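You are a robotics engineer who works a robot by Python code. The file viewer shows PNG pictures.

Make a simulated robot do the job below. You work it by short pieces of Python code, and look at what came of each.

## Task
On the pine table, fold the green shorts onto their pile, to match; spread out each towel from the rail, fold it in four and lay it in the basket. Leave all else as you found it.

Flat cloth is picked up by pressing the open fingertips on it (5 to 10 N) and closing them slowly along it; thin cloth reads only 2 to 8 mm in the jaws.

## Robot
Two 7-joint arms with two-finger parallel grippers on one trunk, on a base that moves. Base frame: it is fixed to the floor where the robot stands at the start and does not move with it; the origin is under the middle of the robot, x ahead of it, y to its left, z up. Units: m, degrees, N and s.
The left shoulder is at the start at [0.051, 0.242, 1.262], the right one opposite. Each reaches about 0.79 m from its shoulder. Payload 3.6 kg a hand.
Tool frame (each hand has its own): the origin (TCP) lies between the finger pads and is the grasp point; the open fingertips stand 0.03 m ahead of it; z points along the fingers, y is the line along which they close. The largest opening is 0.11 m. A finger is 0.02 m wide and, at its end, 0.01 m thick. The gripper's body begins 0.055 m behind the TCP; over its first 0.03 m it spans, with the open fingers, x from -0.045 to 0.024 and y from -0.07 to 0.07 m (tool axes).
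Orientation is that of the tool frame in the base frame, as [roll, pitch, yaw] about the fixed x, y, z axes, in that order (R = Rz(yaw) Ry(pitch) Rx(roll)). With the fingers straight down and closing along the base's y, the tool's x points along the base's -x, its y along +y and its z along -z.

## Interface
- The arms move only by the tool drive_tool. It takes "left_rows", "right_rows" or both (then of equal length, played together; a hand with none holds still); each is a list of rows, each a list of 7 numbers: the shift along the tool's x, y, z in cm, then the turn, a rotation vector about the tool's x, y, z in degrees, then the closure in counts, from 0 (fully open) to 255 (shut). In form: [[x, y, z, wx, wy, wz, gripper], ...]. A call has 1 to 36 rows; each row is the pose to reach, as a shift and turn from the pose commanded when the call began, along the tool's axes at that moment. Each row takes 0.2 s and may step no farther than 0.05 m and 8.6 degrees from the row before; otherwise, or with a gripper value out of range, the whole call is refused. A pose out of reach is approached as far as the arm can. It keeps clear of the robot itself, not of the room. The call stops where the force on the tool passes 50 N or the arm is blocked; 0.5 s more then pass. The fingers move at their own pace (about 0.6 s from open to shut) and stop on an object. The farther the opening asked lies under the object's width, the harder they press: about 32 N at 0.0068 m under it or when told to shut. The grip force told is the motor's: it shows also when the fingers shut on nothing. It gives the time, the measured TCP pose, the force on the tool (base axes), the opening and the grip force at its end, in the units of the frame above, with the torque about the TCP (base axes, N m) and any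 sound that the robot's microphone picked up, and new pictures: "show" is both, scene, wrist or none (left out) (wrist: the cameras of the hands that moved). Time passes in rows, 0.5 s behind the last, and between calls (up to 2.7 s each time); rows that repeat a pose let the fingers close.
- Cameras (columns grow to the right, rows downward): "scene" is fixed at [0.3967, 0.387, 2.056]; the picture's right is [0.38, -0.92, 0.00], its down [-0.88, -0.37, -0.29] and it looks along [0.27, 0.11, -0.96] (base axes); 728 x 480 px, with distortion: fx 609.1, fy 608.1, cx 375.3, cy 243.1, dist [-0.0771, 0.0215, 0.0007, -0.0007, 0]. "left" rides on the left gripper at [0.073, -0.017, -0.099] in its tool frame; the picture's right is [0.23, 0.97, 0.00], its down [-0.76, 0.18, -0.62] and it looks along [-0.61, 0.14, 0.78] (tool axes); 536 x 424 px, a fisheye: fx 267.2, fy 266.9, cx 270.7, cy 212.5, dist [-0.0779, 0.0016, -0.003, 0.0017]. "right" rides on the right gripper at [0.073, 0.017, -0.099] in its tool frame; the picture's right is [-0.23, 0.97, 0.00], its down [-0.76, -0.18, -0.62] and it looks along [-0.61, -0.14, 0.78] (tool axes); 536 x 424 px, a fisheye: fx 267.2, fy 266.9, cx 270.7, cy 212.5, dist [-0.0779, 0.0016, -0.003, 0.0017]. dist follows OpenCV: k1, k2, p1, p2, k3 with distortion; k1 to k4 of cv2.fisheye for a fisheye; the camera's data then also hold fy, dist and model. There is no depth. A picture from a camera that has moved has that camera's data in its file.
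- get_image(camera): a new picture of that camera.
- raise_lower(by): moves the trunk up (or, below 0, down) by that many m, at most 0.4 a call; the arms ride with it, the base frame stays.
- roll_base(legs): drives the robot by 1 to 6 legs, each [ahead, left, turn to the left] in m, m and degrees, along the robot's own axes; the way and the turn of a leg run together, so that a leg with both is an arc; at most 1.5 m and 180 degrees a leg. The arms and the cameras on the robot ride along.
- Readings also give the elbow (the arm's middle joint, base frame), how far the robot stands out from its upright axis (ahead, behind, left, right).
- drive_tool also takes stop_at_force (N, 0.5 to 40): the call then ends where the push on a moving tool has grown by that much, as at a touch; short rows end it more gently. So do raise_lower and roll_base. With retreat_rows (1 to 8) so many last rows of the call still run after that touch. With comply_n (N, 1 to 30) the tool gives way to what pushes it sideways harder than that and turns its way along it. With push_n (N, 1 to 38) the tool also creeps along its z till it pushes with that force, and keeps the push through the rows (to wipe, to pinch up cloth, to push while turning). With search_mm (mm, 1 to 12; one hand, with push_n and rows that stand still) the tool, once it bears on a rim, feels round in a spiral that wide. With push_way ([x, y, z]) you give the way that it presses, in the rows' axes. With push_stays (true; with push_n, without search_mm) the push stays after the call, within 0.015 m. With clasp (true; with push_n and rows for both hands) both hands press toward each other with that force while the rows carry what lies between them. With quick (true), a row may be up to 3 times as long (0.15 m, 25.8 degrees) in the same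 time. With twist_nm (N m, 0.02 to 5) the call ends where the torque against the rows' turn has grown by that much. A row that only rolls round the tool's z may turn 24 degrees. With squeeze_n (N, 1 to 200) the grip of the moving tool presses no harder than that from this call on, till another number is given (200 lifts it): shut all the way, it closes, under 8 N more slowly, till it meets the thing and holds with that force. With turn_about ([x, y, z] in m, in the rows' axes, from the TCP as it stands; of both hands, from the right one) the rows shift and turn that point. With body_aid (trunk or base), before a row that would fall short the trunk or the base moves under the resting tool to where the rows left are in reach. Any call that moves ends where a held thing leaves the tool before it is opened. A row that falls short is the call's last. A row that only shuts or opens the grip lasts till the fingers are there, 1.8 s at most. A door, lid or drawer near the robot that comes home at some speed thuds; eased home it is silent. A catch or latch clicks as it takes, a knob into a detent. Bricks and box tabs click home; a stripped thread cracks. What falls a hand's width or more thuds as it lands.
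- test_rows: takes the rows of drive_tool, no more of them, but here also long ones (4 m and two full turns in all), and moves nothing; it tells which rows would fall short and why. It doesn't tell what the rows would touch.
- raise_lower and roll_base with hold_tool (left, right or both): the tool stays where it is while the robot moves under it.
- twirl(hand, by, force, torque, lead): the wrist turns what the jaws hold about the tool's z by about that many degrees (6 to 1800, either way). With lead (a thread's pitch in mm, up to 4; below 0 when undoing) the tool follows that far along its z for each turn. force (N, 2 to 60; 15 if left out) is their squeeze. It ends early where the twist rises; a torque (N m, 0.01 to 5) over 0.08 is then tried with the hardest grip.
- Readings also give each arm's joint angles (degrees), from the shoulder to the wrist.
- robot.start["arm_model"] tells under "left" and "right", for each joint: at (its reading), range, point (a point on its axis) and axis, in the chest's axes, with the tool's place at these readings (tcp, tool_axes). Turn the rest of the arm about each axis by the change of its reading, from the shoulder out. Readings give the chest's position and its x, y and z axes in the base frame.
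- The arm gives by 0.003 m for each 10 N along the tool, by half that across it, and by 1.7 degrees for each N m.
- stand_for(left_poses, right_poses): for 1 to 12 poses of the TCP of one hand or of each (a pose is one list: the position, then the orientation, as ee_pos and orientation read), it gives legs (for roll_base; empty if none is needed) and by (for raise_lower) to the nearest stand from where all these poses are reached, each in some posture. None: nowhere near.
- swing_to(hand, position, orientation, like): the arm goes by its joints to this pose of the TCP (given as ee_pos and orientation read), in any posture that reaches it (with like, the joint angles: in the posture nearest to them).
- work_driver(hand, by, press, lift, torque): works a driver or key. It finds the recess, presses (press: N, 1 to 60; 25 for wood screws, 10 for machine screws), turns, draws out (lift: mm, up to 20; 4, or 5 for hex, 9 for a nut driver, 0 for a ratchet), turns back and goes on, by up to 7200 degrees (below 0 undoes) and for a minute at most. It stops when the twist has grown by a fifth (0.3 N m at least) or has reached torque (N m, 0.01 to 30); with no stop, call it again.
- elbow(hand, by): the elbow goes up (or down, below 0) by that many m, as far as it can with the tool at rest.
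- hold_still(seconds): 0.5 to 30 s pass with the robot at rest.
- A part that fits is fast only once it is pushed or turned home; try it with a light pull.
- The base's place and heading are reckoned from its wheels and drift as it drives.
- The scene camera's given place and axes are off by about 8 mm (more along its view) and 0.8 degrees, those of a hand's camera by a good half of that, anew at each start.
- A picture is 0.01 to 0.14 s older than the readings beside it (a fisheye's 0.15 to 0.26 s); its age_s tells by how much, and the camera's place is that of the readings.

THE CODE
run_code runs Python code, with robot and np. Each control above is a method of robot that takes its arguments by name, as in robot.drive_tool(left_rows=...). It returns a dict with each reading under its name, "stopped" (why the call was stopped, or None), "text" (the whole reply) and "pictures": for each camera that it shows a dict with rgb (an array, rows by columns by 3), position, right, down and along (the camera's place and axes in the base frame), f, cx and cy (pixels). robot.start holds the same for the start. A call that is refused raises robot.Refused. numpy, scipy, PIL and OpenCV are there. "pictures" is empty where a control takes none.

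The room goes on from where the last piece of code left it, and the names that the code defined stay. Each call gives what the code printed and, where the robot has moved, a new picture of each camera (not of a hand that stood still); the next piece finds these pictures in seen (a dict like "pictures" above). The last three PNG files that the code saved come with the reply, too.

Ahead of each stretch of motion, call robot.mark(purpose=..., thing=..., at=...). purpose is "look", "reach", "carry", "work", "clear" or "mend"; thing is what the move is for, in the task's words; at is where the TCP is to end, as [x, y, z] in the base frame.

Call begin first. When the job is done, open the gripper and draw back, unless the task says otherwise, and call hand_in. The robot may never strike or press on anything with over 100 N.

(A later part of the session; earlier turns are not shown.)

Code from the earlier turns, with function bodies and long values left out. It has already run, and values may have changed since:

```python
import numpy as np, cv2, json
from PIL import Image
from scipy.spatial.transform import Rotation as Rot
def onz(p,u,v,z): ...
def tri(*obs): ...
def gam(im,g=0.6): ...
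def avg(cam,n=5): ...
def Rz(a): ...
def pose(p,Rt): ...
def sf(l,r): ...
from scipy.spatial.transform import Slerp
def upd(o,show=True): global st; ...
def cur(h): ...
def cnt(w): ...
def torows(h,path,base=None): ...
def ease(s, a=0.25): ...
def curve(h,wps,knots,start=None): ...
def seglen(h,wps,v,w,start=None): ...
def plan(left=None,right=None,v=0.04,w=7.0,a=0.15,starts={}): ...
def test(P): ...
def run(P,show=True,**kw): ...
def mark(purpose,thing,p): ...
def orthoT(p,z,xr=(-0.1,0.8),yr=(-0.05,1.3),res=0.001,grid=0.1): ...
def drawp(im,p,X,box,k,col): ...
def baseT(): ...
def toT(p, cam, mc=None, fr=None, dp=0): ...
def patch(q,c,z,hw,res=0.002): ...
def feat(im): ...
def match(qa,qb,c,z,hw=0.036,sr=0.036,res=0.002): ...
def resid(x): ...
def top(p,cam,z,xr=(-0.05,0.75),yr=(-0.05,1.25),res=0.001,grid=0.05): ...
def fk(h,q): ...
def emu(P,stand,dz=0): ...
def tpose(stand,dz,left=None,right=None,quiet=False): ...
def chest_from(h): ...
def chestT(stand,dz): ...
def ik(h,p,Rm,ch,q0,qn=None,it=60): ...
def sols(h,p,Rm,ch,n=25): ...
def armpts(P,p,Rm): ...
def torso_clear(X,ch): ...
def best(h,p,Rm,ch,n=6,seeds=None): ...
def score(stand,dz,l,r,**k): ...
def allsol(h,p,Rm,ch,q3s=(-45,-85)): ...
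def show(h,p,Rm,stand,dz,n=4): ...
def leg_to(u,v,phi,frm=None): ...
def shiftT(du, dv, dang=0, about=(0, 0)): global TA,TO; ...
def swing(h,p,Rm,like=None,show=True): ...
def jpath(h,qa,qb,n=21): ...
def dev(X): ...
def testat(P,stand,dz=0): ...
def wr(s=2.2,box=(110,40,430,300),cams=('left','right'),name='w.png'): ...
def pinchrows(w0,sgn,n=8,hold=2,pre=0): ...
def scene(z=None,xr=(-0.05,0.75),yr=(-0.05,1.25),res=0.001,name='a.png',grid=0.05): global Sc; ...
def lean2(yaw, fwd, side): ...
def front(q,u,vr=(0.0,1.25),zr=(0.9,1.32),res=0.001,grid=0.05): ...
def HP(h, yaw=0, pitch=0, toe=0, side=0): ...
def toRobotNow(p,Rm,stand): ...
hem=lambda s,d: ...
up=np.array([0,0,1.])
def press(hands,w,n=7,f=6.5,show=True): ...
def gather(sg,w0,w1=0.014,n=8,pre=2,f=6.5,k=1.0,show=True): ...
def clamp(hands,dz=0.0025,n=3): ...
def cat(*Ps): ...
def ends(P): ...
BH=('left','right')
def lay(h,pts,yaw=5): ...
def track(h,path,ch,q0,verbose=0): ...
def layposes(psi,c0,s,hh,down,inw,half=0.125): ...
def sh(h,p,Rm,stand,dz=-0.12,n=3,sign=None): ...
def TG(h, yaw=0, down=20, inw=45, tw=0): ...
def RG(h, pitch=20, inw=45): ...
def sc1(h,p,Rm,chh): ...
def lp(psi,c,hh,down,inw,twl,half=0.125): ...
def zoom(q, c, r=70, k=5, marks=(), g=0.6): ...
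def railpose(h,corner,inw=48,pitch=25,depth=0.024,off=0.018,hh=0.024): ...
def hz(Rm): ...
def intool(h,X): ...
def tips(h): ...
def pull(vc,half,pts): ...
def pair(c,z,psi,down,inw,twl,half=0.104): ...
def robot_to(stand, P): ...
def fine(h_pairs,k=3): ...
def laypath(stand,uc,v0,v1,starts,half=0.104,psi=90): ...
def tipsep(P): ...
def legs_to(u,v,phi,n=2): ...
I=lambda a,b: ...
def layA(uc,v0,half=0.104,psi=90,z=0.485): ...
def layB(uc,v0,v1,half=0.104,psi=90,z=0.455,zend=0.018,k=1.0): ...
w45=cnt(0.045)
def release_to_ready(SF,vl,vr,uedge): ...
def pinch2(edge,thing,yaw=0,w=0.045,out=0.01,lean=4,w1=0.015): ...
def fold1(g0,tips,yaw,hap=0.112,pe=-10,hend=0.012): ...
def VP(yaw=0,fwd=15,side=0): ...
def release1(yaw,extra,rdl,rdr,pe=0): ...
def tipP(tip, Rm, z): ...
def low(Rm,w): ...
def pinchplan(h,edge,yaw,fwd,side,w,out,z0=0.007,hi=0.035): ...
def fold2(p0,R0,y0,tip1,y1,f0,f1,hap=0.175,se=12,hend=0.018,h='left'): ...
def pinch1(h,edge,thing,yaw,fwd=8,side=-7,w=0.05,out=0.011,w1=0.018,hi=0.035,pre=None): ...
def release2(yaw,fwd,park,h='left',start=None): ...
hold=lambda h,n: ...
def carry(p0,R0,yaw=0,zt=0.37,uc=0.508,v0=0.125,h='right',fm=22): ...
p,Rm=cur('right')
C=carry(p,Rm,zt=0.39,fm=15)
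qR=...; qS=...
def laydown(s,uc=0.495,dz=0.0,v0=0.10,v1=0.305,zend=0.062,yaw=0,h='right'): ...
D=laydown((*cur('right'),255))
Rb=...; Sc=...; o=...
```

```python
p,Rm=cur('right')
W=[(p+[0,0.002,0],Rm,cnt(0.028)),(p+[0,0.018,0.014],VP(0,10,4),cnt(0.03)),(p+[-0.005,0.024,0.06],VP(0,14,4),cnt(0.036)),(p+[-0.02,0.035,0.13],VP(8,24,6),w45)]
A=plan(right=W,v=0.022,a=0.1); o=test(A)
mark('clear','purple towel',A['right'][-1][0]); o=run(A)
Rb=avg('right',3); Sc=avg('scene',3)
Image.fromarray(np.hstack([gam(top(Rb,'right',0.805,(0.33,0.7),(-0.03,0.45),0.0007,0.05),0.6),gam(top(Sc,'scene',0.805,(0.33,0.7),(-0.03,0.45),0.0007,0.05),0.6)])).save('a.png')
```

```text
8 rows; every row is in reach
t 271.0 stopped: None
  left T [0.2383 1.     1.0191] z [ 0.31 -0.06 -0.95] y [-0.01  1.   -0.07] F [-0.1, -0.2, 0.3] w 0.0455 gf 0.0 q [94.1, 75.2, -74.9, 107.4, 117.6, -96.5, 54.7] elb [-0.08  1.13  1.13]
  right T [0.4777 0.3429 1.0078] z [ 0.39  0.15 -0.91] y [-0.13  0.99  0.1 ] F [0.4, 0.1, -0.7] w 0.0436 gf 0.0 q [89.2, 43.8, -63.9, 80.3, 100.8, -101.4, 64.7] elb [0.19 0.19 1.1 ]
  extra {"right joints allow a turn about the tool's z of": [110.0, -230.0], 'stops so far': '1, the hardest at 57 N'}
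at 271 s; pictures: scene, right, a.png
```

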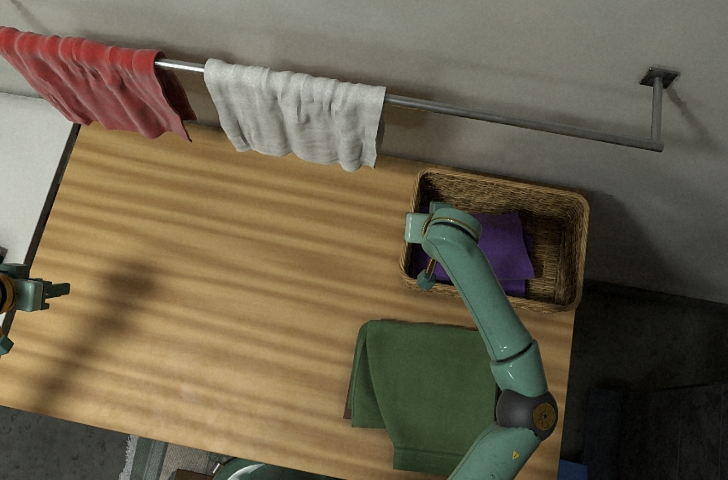

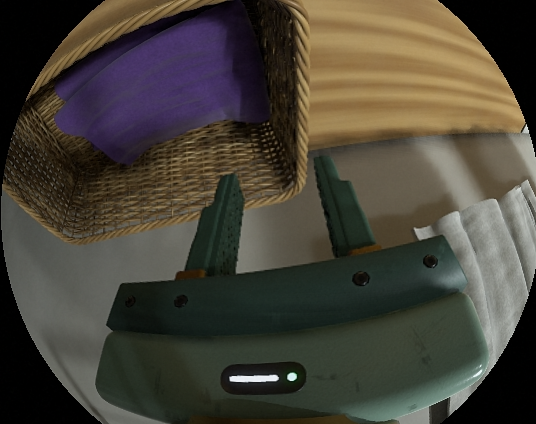

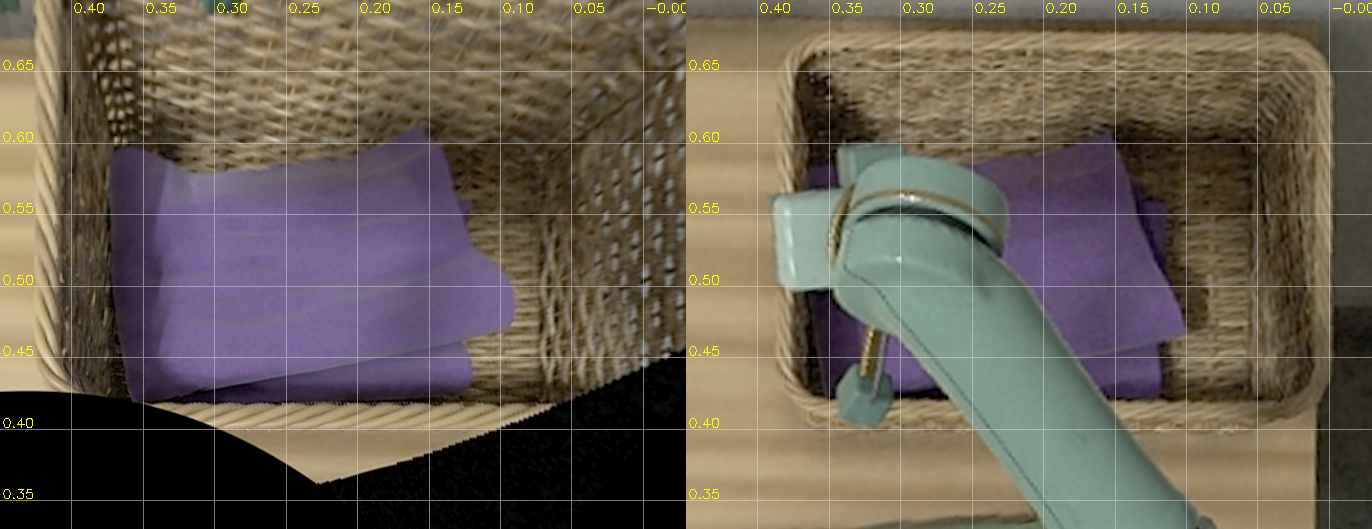

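```python
qS,qR=toT(Sc,'scene'),toT(Rb,'right')
Image.fromarray(np.hstack([zoom(qS,(0.51,0.16,0.81),r=55,k=6,g=0.5),zoom(qR,(0.51,0.16,0.81),r=55,k=6,g=0.5)])).save('a.png')
```

```text
crop origin 454 198 k 6
crop origin 43 64 k 6
at 271 s; pictures: a.png
```

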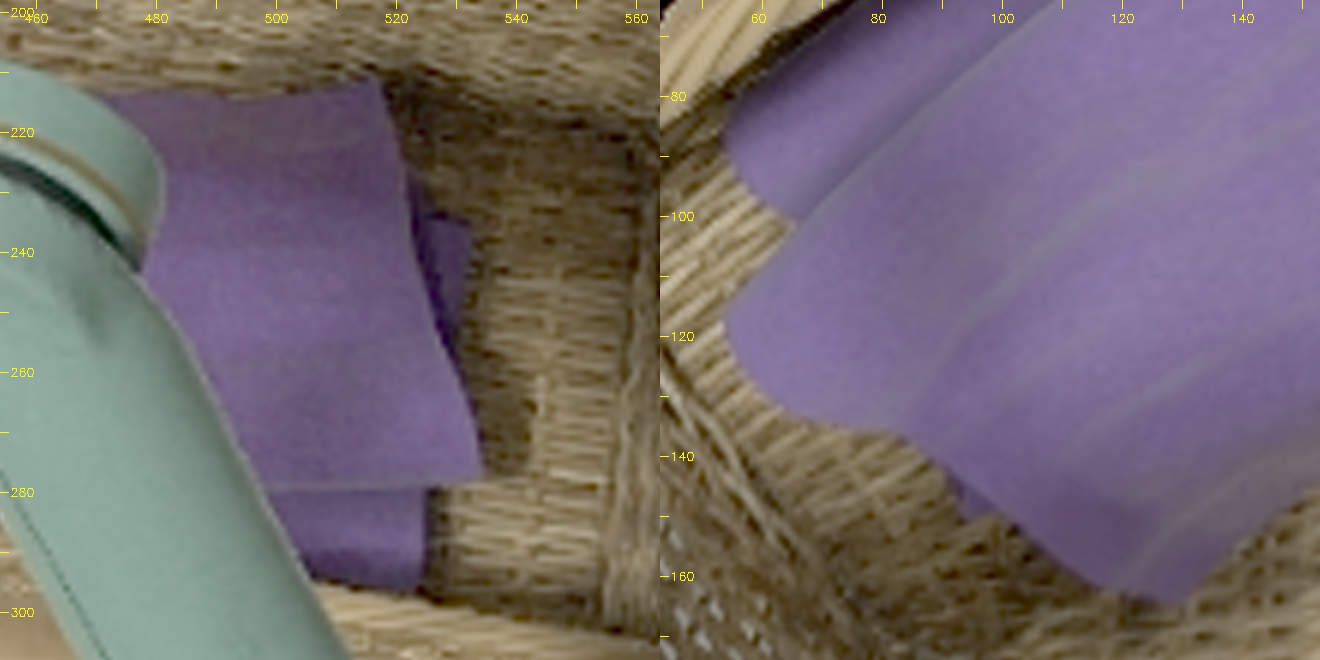

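```python
print('top near',tri((qS,534,277),(qR,53.5,117)))
print('top far',tri((qS,516,210.5),(qR,129,164.5)))
print('bottom far',tri((qS,532.5,236),(qR,94,150.5)))
print('bottom near',tri((qS,524,295),(qR,53.5,86)))
Image.fromarray(gam(Rb['rgb'],0.5)[0:220,20:340]).resize((1280,880),Image.BICUBIC).save('a.png')
```

```text
top near (array([0.4662, 0.1038, 0.8161]), [0.0009, 0.0009])
top far (array([0.6109, 0.1565, 0.8038]), [0.0011, 0.0011])
bottom far (array([0.5626, 0.1137, 0.7979]), [0.0021, 0.0021])
bottom near (array([0.4296, 0.1162, 0.7977]), [0.0014, 0.0014])
at 271 s; pictures: a.png
```

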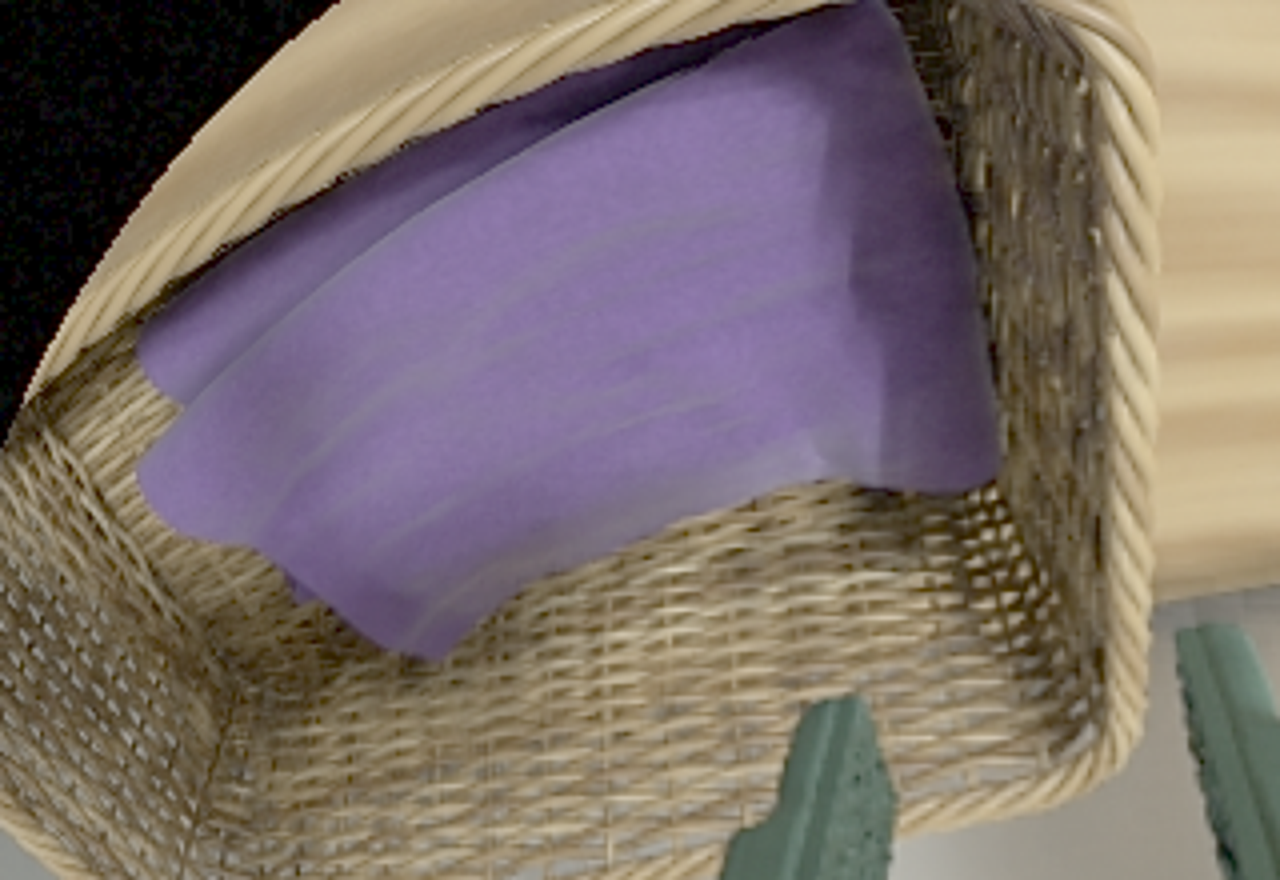

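```python
def curve3(qa,A,qb,B,n=12):
    A=np.array(A,float);B=np.array(B,float)
    dens=lambda X,m:np.c_[np.interp(np.linspace(0,len(X)-1,m),range(len(X)),X[:,0]),np.interp(np.linspace(0,len(X)-1,m),range(len(X)),X[:,1])]
    Bd=dens(B,120); out=[]
    for a in dens(A,n):
        r=[tri((qa,*a),(qb,*b)) for b in Bd]; i=int(np.argmin([x[1][0] for x in r])); out.append((r[i][0],r[i][1][0]))
    return out
for X,e in curve3(qS,[(534,277),(532.5,268),(529.5,258),(526,249),(523,238),(521,225),(516,211)],qR,[(53.5,117),(55,123),(58,128),(64,133),(72,135.5),(84,137),(90,141),(100,149),(110,157),(120,163),(129,164.5)]): print(X,e)
print('rim',[onz(qR,*px,0.905).round(3) for px in((30,85),(62,55),(100,30),(150,8))])
# how large is the camera housing?
Lb=avg('left',3); qL=toT(Lb,'left'); p,Rm=cur('right'); cam=p+Rm@[0.073,0.017,-0.099]
Image.fromarray(np.hstack([zoom(qS,cam,r=40,k=8,marks=[cam,cam+0.02*Rm[:,0],cam+0.02*Rm[:,1],cam-0.02*Rm[:,1]]),zoom(qL,cam,r=40,k=8,marks=[cam,cam+0.02*Rm[:,2]])])).save('a.png')
```

```text
[0.4662 0.1038 0.8161] 0.0009
[0.4728 0.1085 0.8254] 0.0
[0.4816 0.1126 0.83  ] 0.0002
[0.4928 0.1174 0.8306] 0.0002
[0.5052 0.1211 0.8251] 0.0002
[0.518  0.1247 0.8167] 0.0003
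[0.5302 0.1288 0.8128] 0.0001
[0.5427 0.1338 0.8134] 0.0001
[0.557  0.138  0.8132] 0.0004
[0.5729 0.1421 0.8127] 0.0001
[0.5891 0.1496 0.8133] 0.0003
[0.6079 0.1557 0.8058] 0.0003
rim [array([0.387, 0.181, 0.905]), array([0.385, 0.223, 0.905]), array([0.384, 0.259, 0.905]), array([0.386, 0.296, 0.905])]
crop origin 385 231 k 8
crop origin -84 147 k 8
at 271 s; pictures: a.png
```

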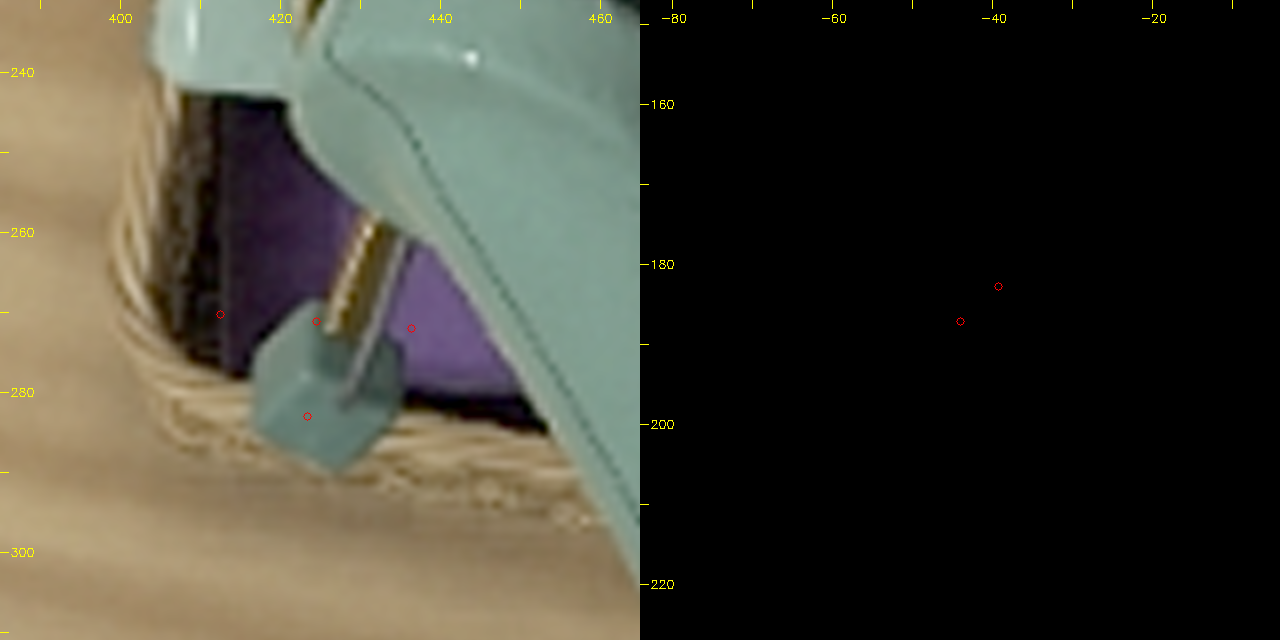

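```python
def rimgap(p,Rm,h='right'):
    pts=[[x,y,z] for x in(-0.024,0.024) for y in np.linspace(-0.065,0.065,7) for z in(-0.055,-0.07,-0.085)]+[[-0.045,y,z] for y in(-0.025,0.025) for z in(-0.055,-0.085)]+[[0.073,0.017,-0.099],[0.083,0.017,-0.095],[0.095,0.017,-0.105]]
    X=p+np.array(pts)@Rm.T; c=np.array([0.509,0.205]); hw=np.array([0.1175,0.170]); r=0.03
    q=np.abs(X[:,:2]-c)-(hw-r); d=np.linalg.norm(np.maximum(q,0),axis=1)+np.minimum(q.max(1),0)-r
    return float((np.hypot(d,np.maximum(X[:,2]-0.897,0))-0.008).min())
def mendplan(yaw,fwd):
    f=Rz(yaw)@[0,1,0]; w=0.048; Rm=VP(yaw,fwd,-2); c=np.array([0.469,0.106])+(w/2-0.011)*f[:2]
    g=tipP(c,Rm,0.024+low(Rm,w)); g2=g+0.017*f
    R3=VP(yaw-10,fwd,0); g3=g2+[-0.042,0.008,0.034]
    P=plan(right=[(np.array([0.478,0.2,0.98]),VP(yaw*0.6,fwd+6,0),cnt(w)),(g+0.05*up,Rm),(g+0.015*up,Rm)],v=0.033)
    M=plan(right=[(g,Rm),(g2,Rm),(g2+[-0.008,0.001,0.028],Rm),(g3,R3)],v=0.02,starts={'right':P['right'][-1]})
    return g,Rm,P,M
for yaw,fwd in((-15,6),(-15,10),(-30,6),(-30,10),(-40,6),(-40,10)):
    g,Rm,P,M=mendplan(yaw,fwd); A=cat(P,M); print(yaw,fwd,g.round(3),'gap',round(min(rimgap(p,r) for p,r,_ in A['right']),4),round(rimgap(g,Rm),4),end=' '); test(A)
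```

```text
-15 6 [0.471 0.124 0.839] gap 0.0155 0.0153 17 rows; every row is in reach
-15 10 [0.469 0.124 0.839] gap 0.0145 0.0164 17 rows; every row is in reach
-30 6 [0.475 0.123 0.839] gap 0.0164 0.0162 17 rows; every row is in reach
-30 10 [0.473 0.124 0.839] gap 0.0134 0.0134 17 rows; every row is in reach
-40 6 [0.478 0.121 0.839] gap 0.0151 0.0151 18 rows; every row is in reach
-40 10 [0.476 0.123 0.839] gap 0.0107 0.0107 18 rows; every row is in reach
at 271 s; pictures: scene
```

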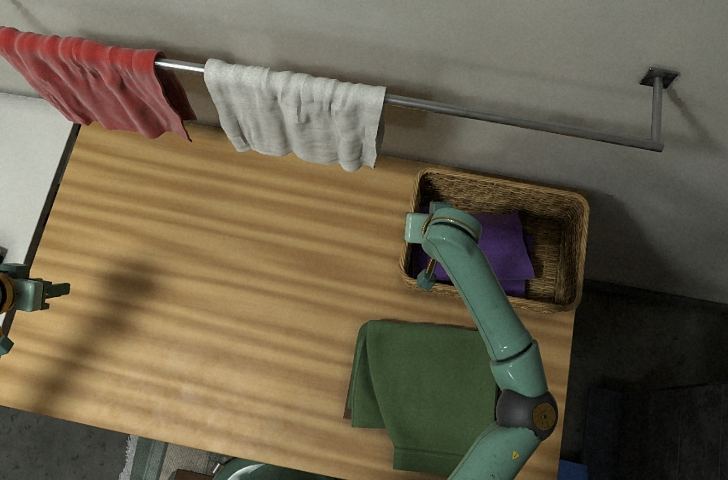

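```python
g,Rm,P,M=mendplan(-30,6)
P=plan(right=[(np.array([0.478,0.2,0.98]),VP(-18,12,0),cnt(0.048)),(g+0.065*up,Rm),(g+0.03*up,Rm)],v=0.033)
mark('mend','purple towel',g); o=run(P)
Rb=avg('right',3); qR=toT(Rb,'right')
tipsat=[g+0.03*Rm[:,2]+s*0.024*Rm[:,1]-0.0035*Rm[:,1] for s in(-1,1)]
Image.fromarray(np.hstack([zoom(qR,(0.48,0.12,0.82),r=130,k=3,g=0.5,marks=tipsat+[np.array([0.4662,0.1038,0.8161]),np.array([0.4296,0.1162,0.7977])])])).save('a.png')
```

```text
t 273.9 stopped: None
  left T [0.2383 0.9998 1.0191] z [ 0.31 -0.06 -0.95] y [-0.01  1.   -0.07] F [-0.1, 0.0, 0.5] w 0.0455 gf 0.0 q [94.1, 75.2, -74.9, 107.4, 117.6, -96.5, 54.7] elb [-0.08  1.13  1.13]
  right T [0.4761 0.1234 0.8669] z [ 0.07 -0.08 -0.99] y [ 0.5   0.87 -0.03] F [-0.1, 0.3, -0.7] w 0.0469 gf 0.0 q [83.8, 42.8, -66.6, 38.0, 98.0, -100.5, 62.3] elb [0.19 0.19 1.08]
  extra {"right joints allow a turn about the tool's z of": [110.0, -230.0], 'stops so far': '1, the hardest at 57 N'}
crop origin 141 36 k 3
at 274 s; pictures: scene, right, a.png
```

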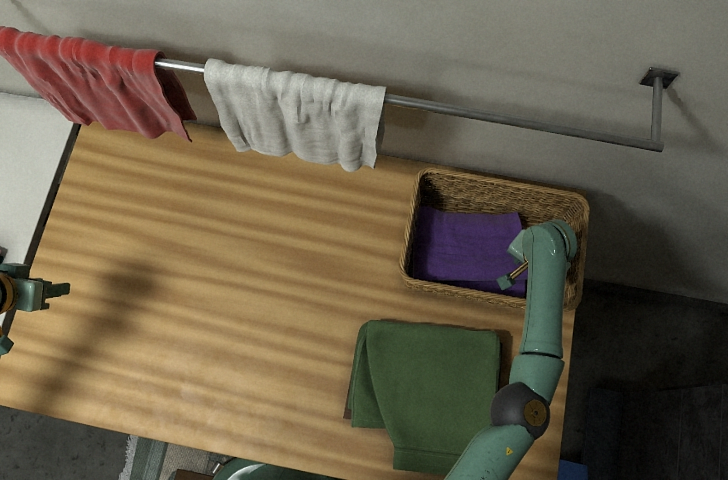

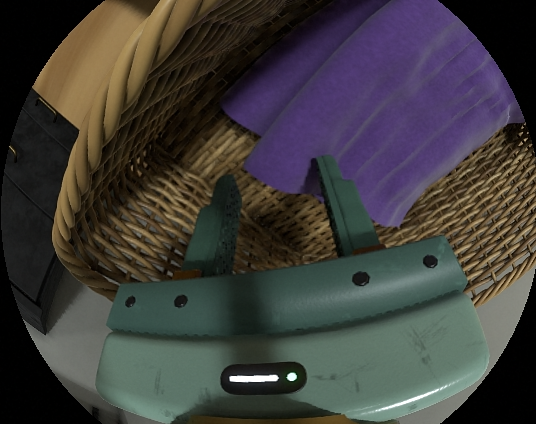

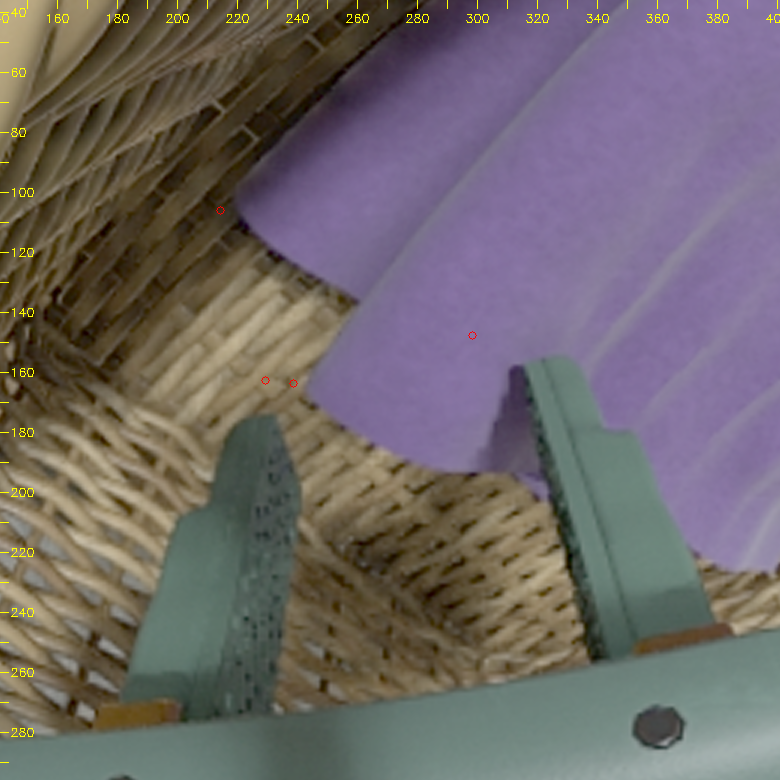

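```python
g=g+0.003*Rm[:,1]
P=plan(right=[(g+0.006*up,Rm,cnt(0.048))],v=0.012); o=run(P,False)
o=press(['right'],0.048,6,f=5)
if not o['stopped'] and cur('right')[0][2]<0.846:
    o=gather({'right':1},0.048,0.018,n=6,pre=1,f=5)
    o=run(clamp(['right'],0.002,3))
wr(cams=('right',),s=3)
```

```text
t 276.5 stopped: None
  left T [0.2381 1.0001 1.0191] z [ 0.31 -0.06 -0.95] y [-0.01  1.   -0.07] F [0.1, -0.2, 0.4] w 0.0455 gf 0.2 q [94.1, 75.2, -74.9, 107.4, 117.6, -96.5, 54.7] elb [-0.08  1.13  1.13]
  right T [0.4764 0.1248 0.8356] z [ 0.08 -0.08 -0.99] y [ 0.5   0.87 -0.03] F [0.0, 0.5, 2.0] w 0.0469 gf 0.6 q [81.3, 40.4, -66.3, 33.3, 95.6, -95.1, 58.2] elb [0.19 0.2  1.06]
  extra {'left_mean force': [-0.07, -0.13, 0.19], 'right_mean force': [-0.07, 0.25, 0.26], "right joints allow a turn about the tool's z of": [110.0, -220.0], 'stops so far': '1, the hardest at 57 N'}
t 278.2 stopped: None
  left T [0.2377 0.9998 1.019 ] z [ 0.31 -0.06 -0.95] y [-0.01  1.   -0.07] F [-0.1, -0.1, 0.1] w 0.0455 gf 0.1 q [94.1, 75.2, -74.9, 107.4, 117.6, -96.5, 54.7] elb [-0.08  1.13  1.13]
  right T [0.4833 0.1357 0.8332] z [ 0.07 -0.08 -0.99] y [ 0.5   0.86 -0.03] F [-0.5, -1.9, 4.6] w 0.0172 gf 0.4 q [82.6, 36.3, -66.2, 27.1, 94.7, -94.3, 56.1] elb [0.2  0.22 1.07]
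  extra {"right joints allow a turn about the tool's z of": [120.0, -220.0], 'stops so far': '1, the hardest at 57 N'}
t 279.3 stopped: None
  left T [0.238  1.     1.0189] z [ 0.31 -0.06 -0.95] y [-0.01  1.   -0.07] F [-0.3, 0.1, 0.4] w 0.0455 gf 0.1 q [94.1, 75.2, -74.9, 107.4, 117.6, -96.5, 54.7] elb [-0.08  1.13  1.13]
  right T [0.4845 0.138  0.8344] z [ 0.08 -0.07 -0.99] y [ 0.5   0.87 -0.03] F [0.8, 0.1, 2.9] w 0.0053 gf 31.9 q [82.5, 36.8, -66.2, 28.3, 94.8, -94.4, 56.4] elb [0.2  0.22 1.06]
  extra {'left_mean force': [-0.1, 0.01, 0.22], 'right_mean force': [-0.04, 0.42, 2.99], "right joints allow a turn about the tool's z of": [120.0, -220.0], 'stops so far': '1, the hardest at 57 N'}
at 279 s; pictures: scene, right, w.png
```

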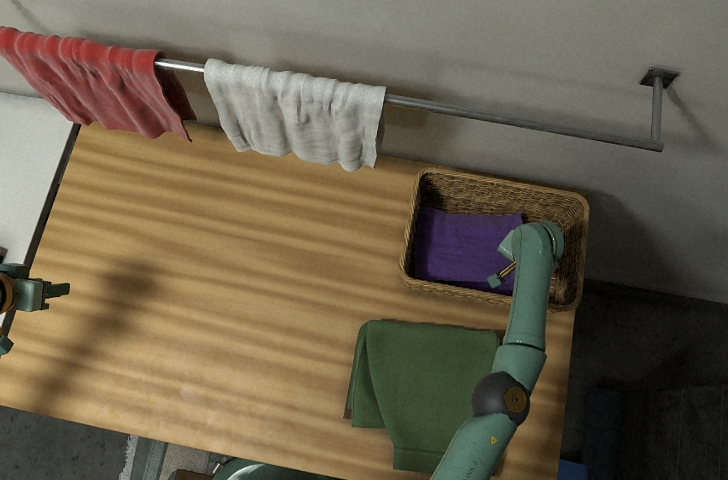

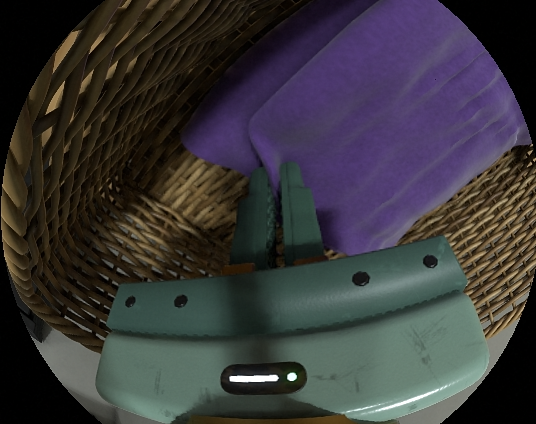

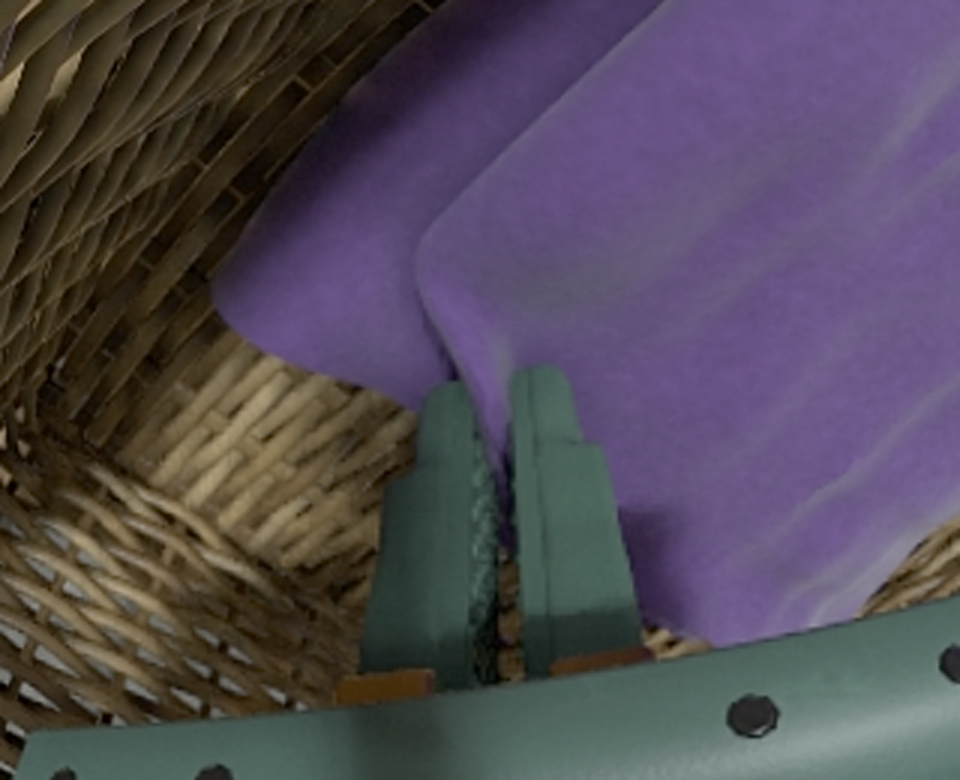

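```python
p,Rm=cur('right')
M=plan(right=[(p+[-0.004,0,0.02],VP(-31,6,-1),255),(p+[-0.022,0.0,0.034],VP(-33,4,0)),(p+[-0.043,0.002,0.03],VP(-36,2,0))],v=0.014)
print([round(rimgap(a,b),3) for a,b,_ in M['right']]); o=test(M)
if 'every' in o['text']:
    mark('mend','purple towel',M['right'][-1][0]); o=run(M)
    Rb=avg('right',3); Sc=avg('scene',3)
    Image.fromarray(np.hstack([gam(top(Rb,'right',0.808,(0.33,0.7),(-0.03,0.45),0.0007,0.05),0.6),gam(top(Sc,'scene',0.808,(0.33,0.7),(-0.03,0.45),0.0007,0.05),0.6)])).save('a.png')
```

```text
[0.027, 0.024, 0.022, 0.019, 0.016, 0.014]
6 rows; every row is in reach
t 280.8 stopped: None
  left T [0.2381 0.9999 1.0189] z [ 0.31 -0.06 -0.95] y [-0.01  1.   -0.07] F [-0.3, -0.1, 0.2] w 0.0455 gf 0.1 q [94.1, 75.3, -74.9, 107.4, 117.6, -96.5, 54.7] elb [-0.08  1.13  1.13]
  right T [0.4413 0.1393 0.8633] z [ 0.03 -0.03 -1.  ] y [ 0.59  0.81 -0.01] F [0.7, -0.2, -0.8] w 0.005 gf 32.1 q [78.9, 50.2, -64.6, 54.3, 104.5, -106.5, 79.0] elb [0.16 0.16 1.07]
  extra {"right joints allow a turn about the tool's z of": [100.0, -250.0], 'stops so far': '1, the hardest at 57 N'}
at 281 s; pictures: scene, right, a.png
```

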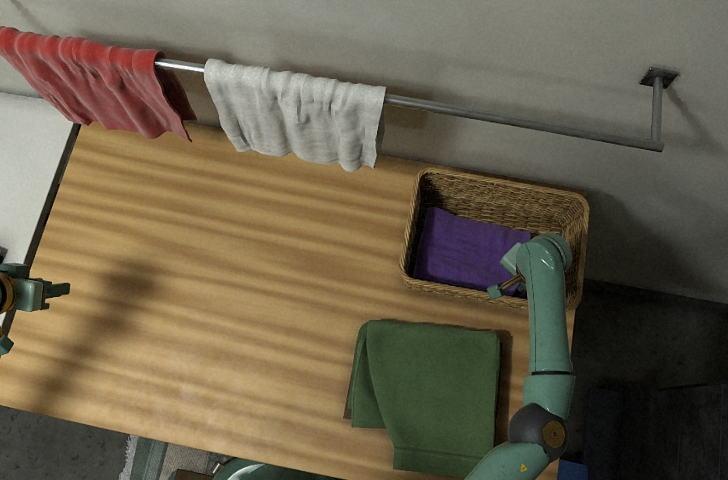

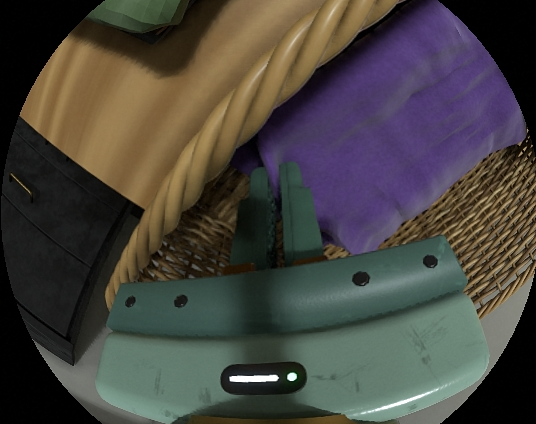

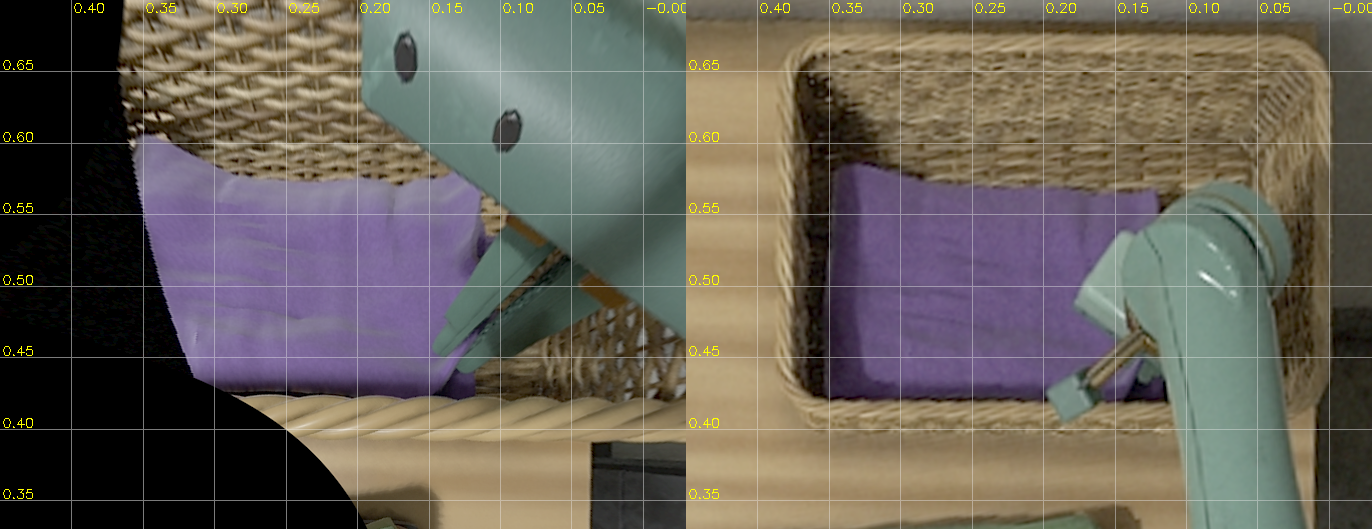

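```python
cw={'left':np.array([0.56,0.735,1.0]),'right':np.array([0.56,0.462,1.0])}
pre={h:(cw[h]-0.125*RG(h,25)[:,2],RG(h,25),w45) for h in BH}
p,Rm=cur('right')
A=plan(right=[(p,Rm,cnt(0.026)),(p+[0,-0.006,0.02],Rm,cnt(0.034)),(p+[0.004,0.005,0.075],VP(-33,4,0),w45)],v=0.024,a=0.1)
mid=lambda R0,R1,s:Slerp([0,1],Rot.from_matrix([R0,R1]))(s).as_matrix()
eA=A['right'][-1]; pl,Rl=cur('left')
B=plan(right=[(np.array([0.45,0.2,1.01]),mid(eA[1],pre['right'][1],0.28)),(np.array([0.455,0.31,1.05]),mid(eA[1],pre['right'][1],0.68)),pre['right']],
       left=[(pl*0.75+pre['left'][0]*0.25+0.01*up,mid(Rl,pre['left'][1],0.28)),(pl*0.33+pre['left'][0]*0.67+0.01*up,mid(Rl,pre['left'][1],0.68)),pre['left']],starts={'right':eA},v=0.04,w=7.5)
print(min(rimgap(a,b) for a,b,_ in A['right']+B['right']))
G=plan(**{h:[(*railpose(h,cw[h],off=0.01),w45)] for h in BH},starts=ends(B))
PU=plan(**pull(0.60,0.125,[(0.40,1.15,25),(0.33,1.33,22),(0.25,1.44,20),(0.17,1.47,20)]),starts=ends(G))
AB=cat({'right':A['right'],'left':hold('left',len(A['right']))},B)
test(AB); test(cat(AB,G)); test(cat(AB,G,PU))
```

```text
0.013690665135848757
21 rows; every row is in reach
25 rows; every row is in reach
43 rows; every row is in reach
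at 281 s; pictures: scene
```

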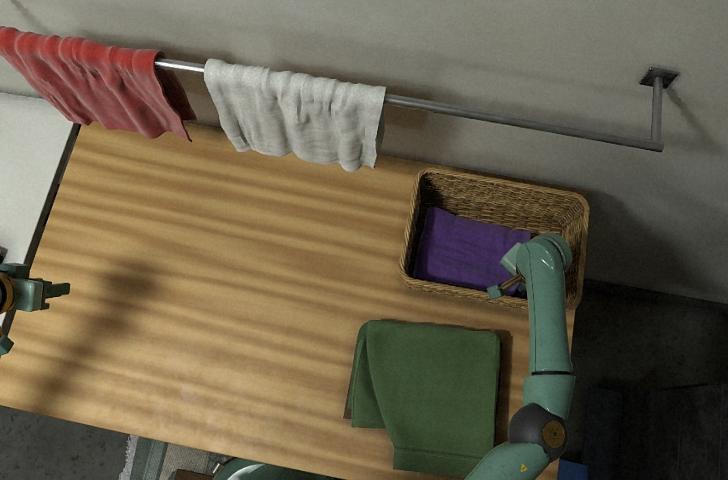

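```python
mark('clear','purple towel',A['right'][-1][0]); o=run(A,False); print(o['stopped'])
mark('reach','white towel',pre['right'][0]); o=run(B)
Lb=avg('left',4); Rb=avg('right',4); Sc=avg('scene',4); qS,qR,qL=toT(Sc,'scene'),toT(Rb,'right'),toT(Lb,'left')
Image.fromarray(np.vstack([np.hstack([zoom(q,cw[h],r=r,k=k,g=0.9,marks=[cw[h]]) for q,r,k in((qL,60,4),(qR,60,4),(qS,30,8))]) for h in BH])).save('a.png')
Image.fromarray(gam(top(Sc,'scene',0.805,(0.33,0.7),(-0.03,0.45),0.0007,0.05),0.6)).save('b.png')
```

```text
None
t 287.2 stopped: None
  left T [0.4786 0.8149 1.0531] z [ 0.64 -0.64 -0.42] y [ 0.71  0.71 -0.  ] F [0.0, 0.1, 0.1] w 0.0455 gf 0.1 q [79.1, 34.1, -52.5, 66.7, 116.0, -56.7, -24.0] elb [0.09 1.02 1.05]
  right T [0.4808 0.3825 1.0527] z [ 0.64  0.63 -0.43] y [-0.7   0.71 -0.  ] F [0.4, -0.1, -0.2] w 0.0452 gf 0.0 q [68.2, 52.0, -44.0, 94.0, 92.0, -54.0, 5.9] elb [0.14 0.14 1.04]
  extra {"left joints allow a turn about the tool's z of": [160.0, -220.0], "right joints allow a turn about the tool's z of": [170.0, -170.0], 'stops so far': '1, the hardest at 57 N'}
crop origin 216 58 k 4
crop origin 334 60 k 4
crop origin 201 118 k 8
crop origin 91 53 k 4
crop origin 213 66 k 4
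crop origin 343 142 k 8
at 287 s; pictures: scene, right, left, a.png, b.png
```

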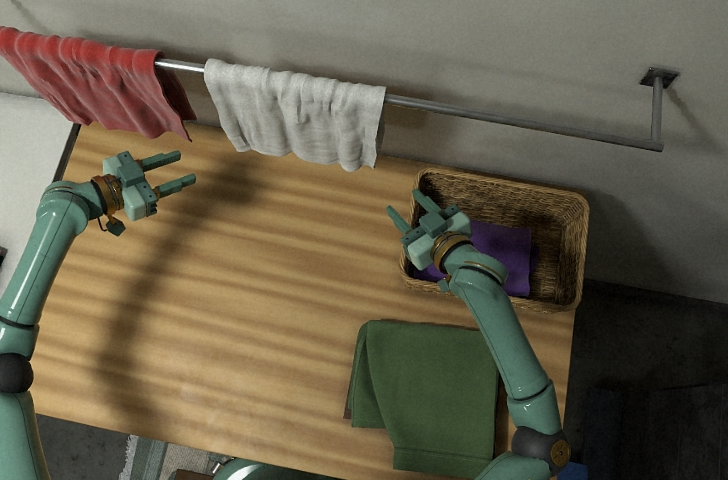

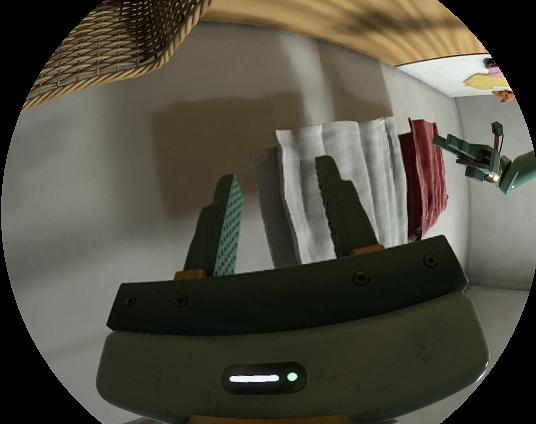

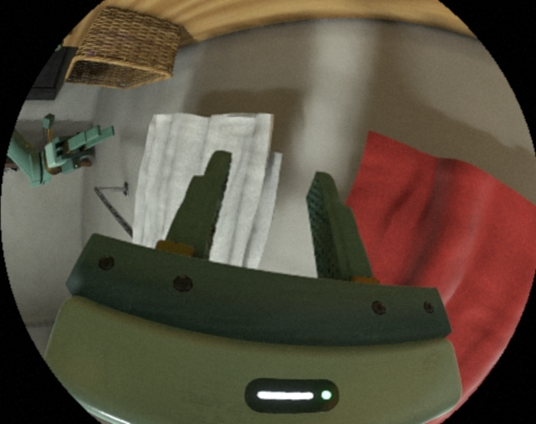

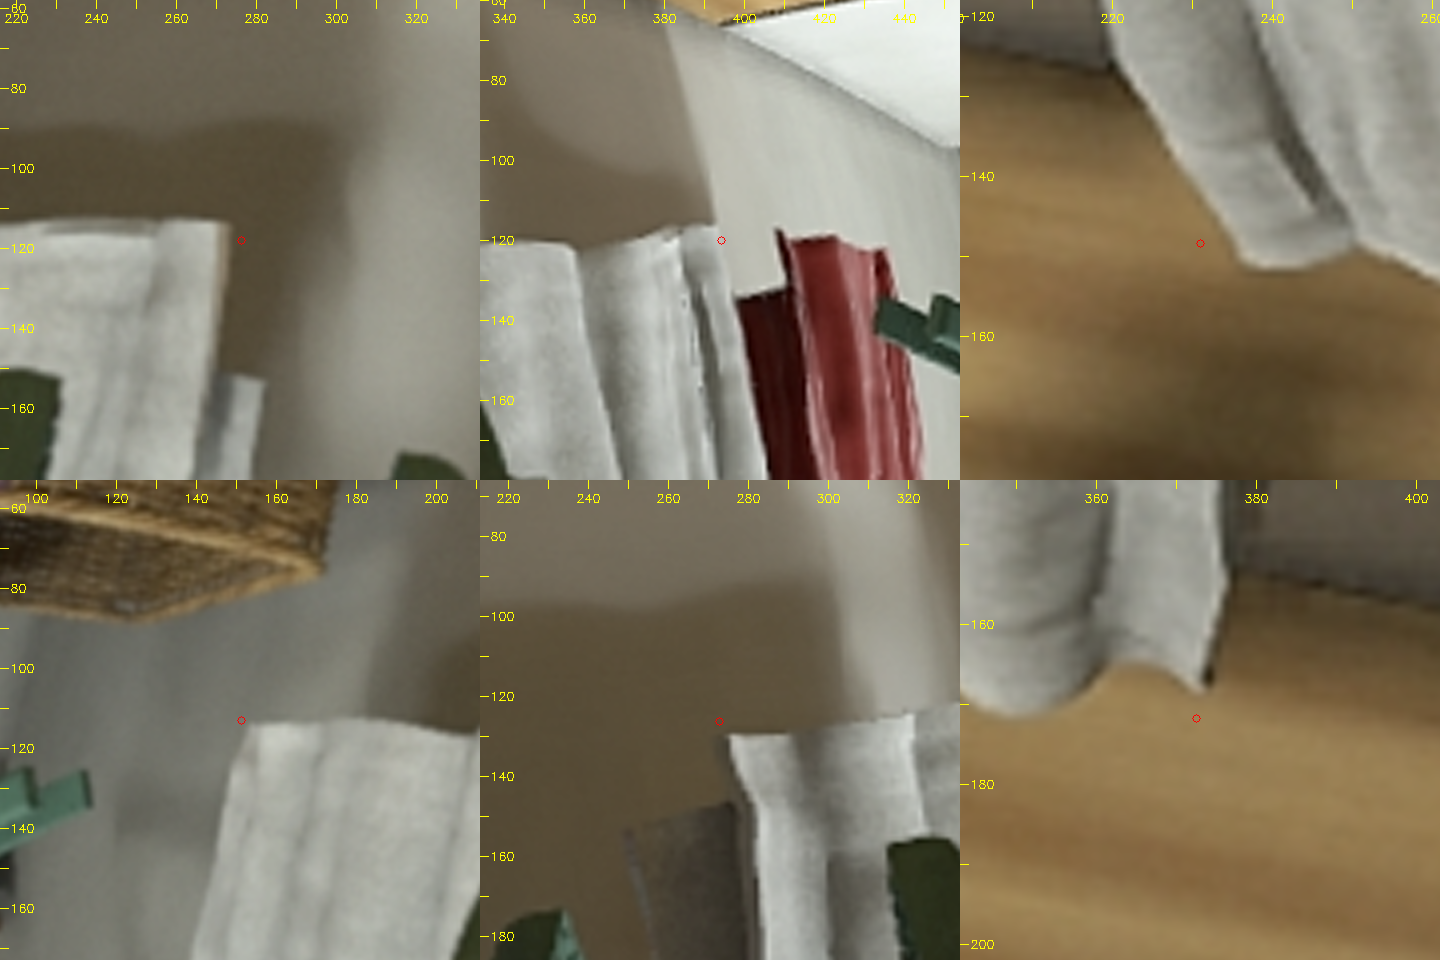

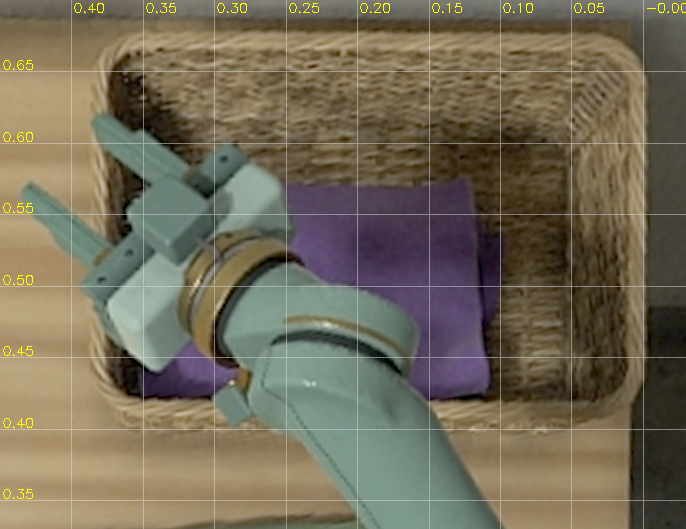

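```python
print('right corner',tri((qR,275.5,129.5),(qL,153.5,114.5)),tri((qR,275.5,129.5),(qS,373.5,168)),tri((qR,275.5,129.5),(qL,153.5,114.5),(qS,373.5,168)))
print('left corner',tri((qL,271,113.5),(qR,392.5,117)),tri((qL,271,113.5),(qS,236,150.5)),tri((qL,273.5,114),(qR,392.5,117)))
print('back right',tri((qR,249,153),(qS,384,142)))
Image.fromarray(np.hstack([zoom(qL,(262,150),r=50,k=7,g=1.3),zoom(qR,(385,150),r=50,k=7,g=1.3)])).save('a.png')
Image.fromarray(np.hstack([zoom(qR,(280,165),r=50,k=7,g=1.0),zoom(qS,(240,115),r=50,k=7,g=1.3)])).save('b.png')
```

```text
right corner (array([0.5627, 0.4665, 1.0024]), [0.0004, 0.0004]) (array([0.5641, 0.4636, 1.0036]), [0.0032, 0.0032]) (array([0.5642, 0.4636, 1.0027]), [0.0031, 0.001, 0.0034])
left corner (array([0.5596, 0.728 , 0.9954]), [0.0009, 0.0009]) (array([0.5601, 0.7267, 0.9957]), [0.0008, 0.0008]) (array([0.5606, 0.7301, 0.9953]), [0.001, 0.001])
back right (array([0.6098, 0.456 , 1.0202]), [0.0073, 0.0073])
crop origin 212 100 k 7
crop origin 335 100 k 7
crop origin 230 115 k 7
crop origin 190 65 k 7
at 287 s; pictures: a.png, b.png
```

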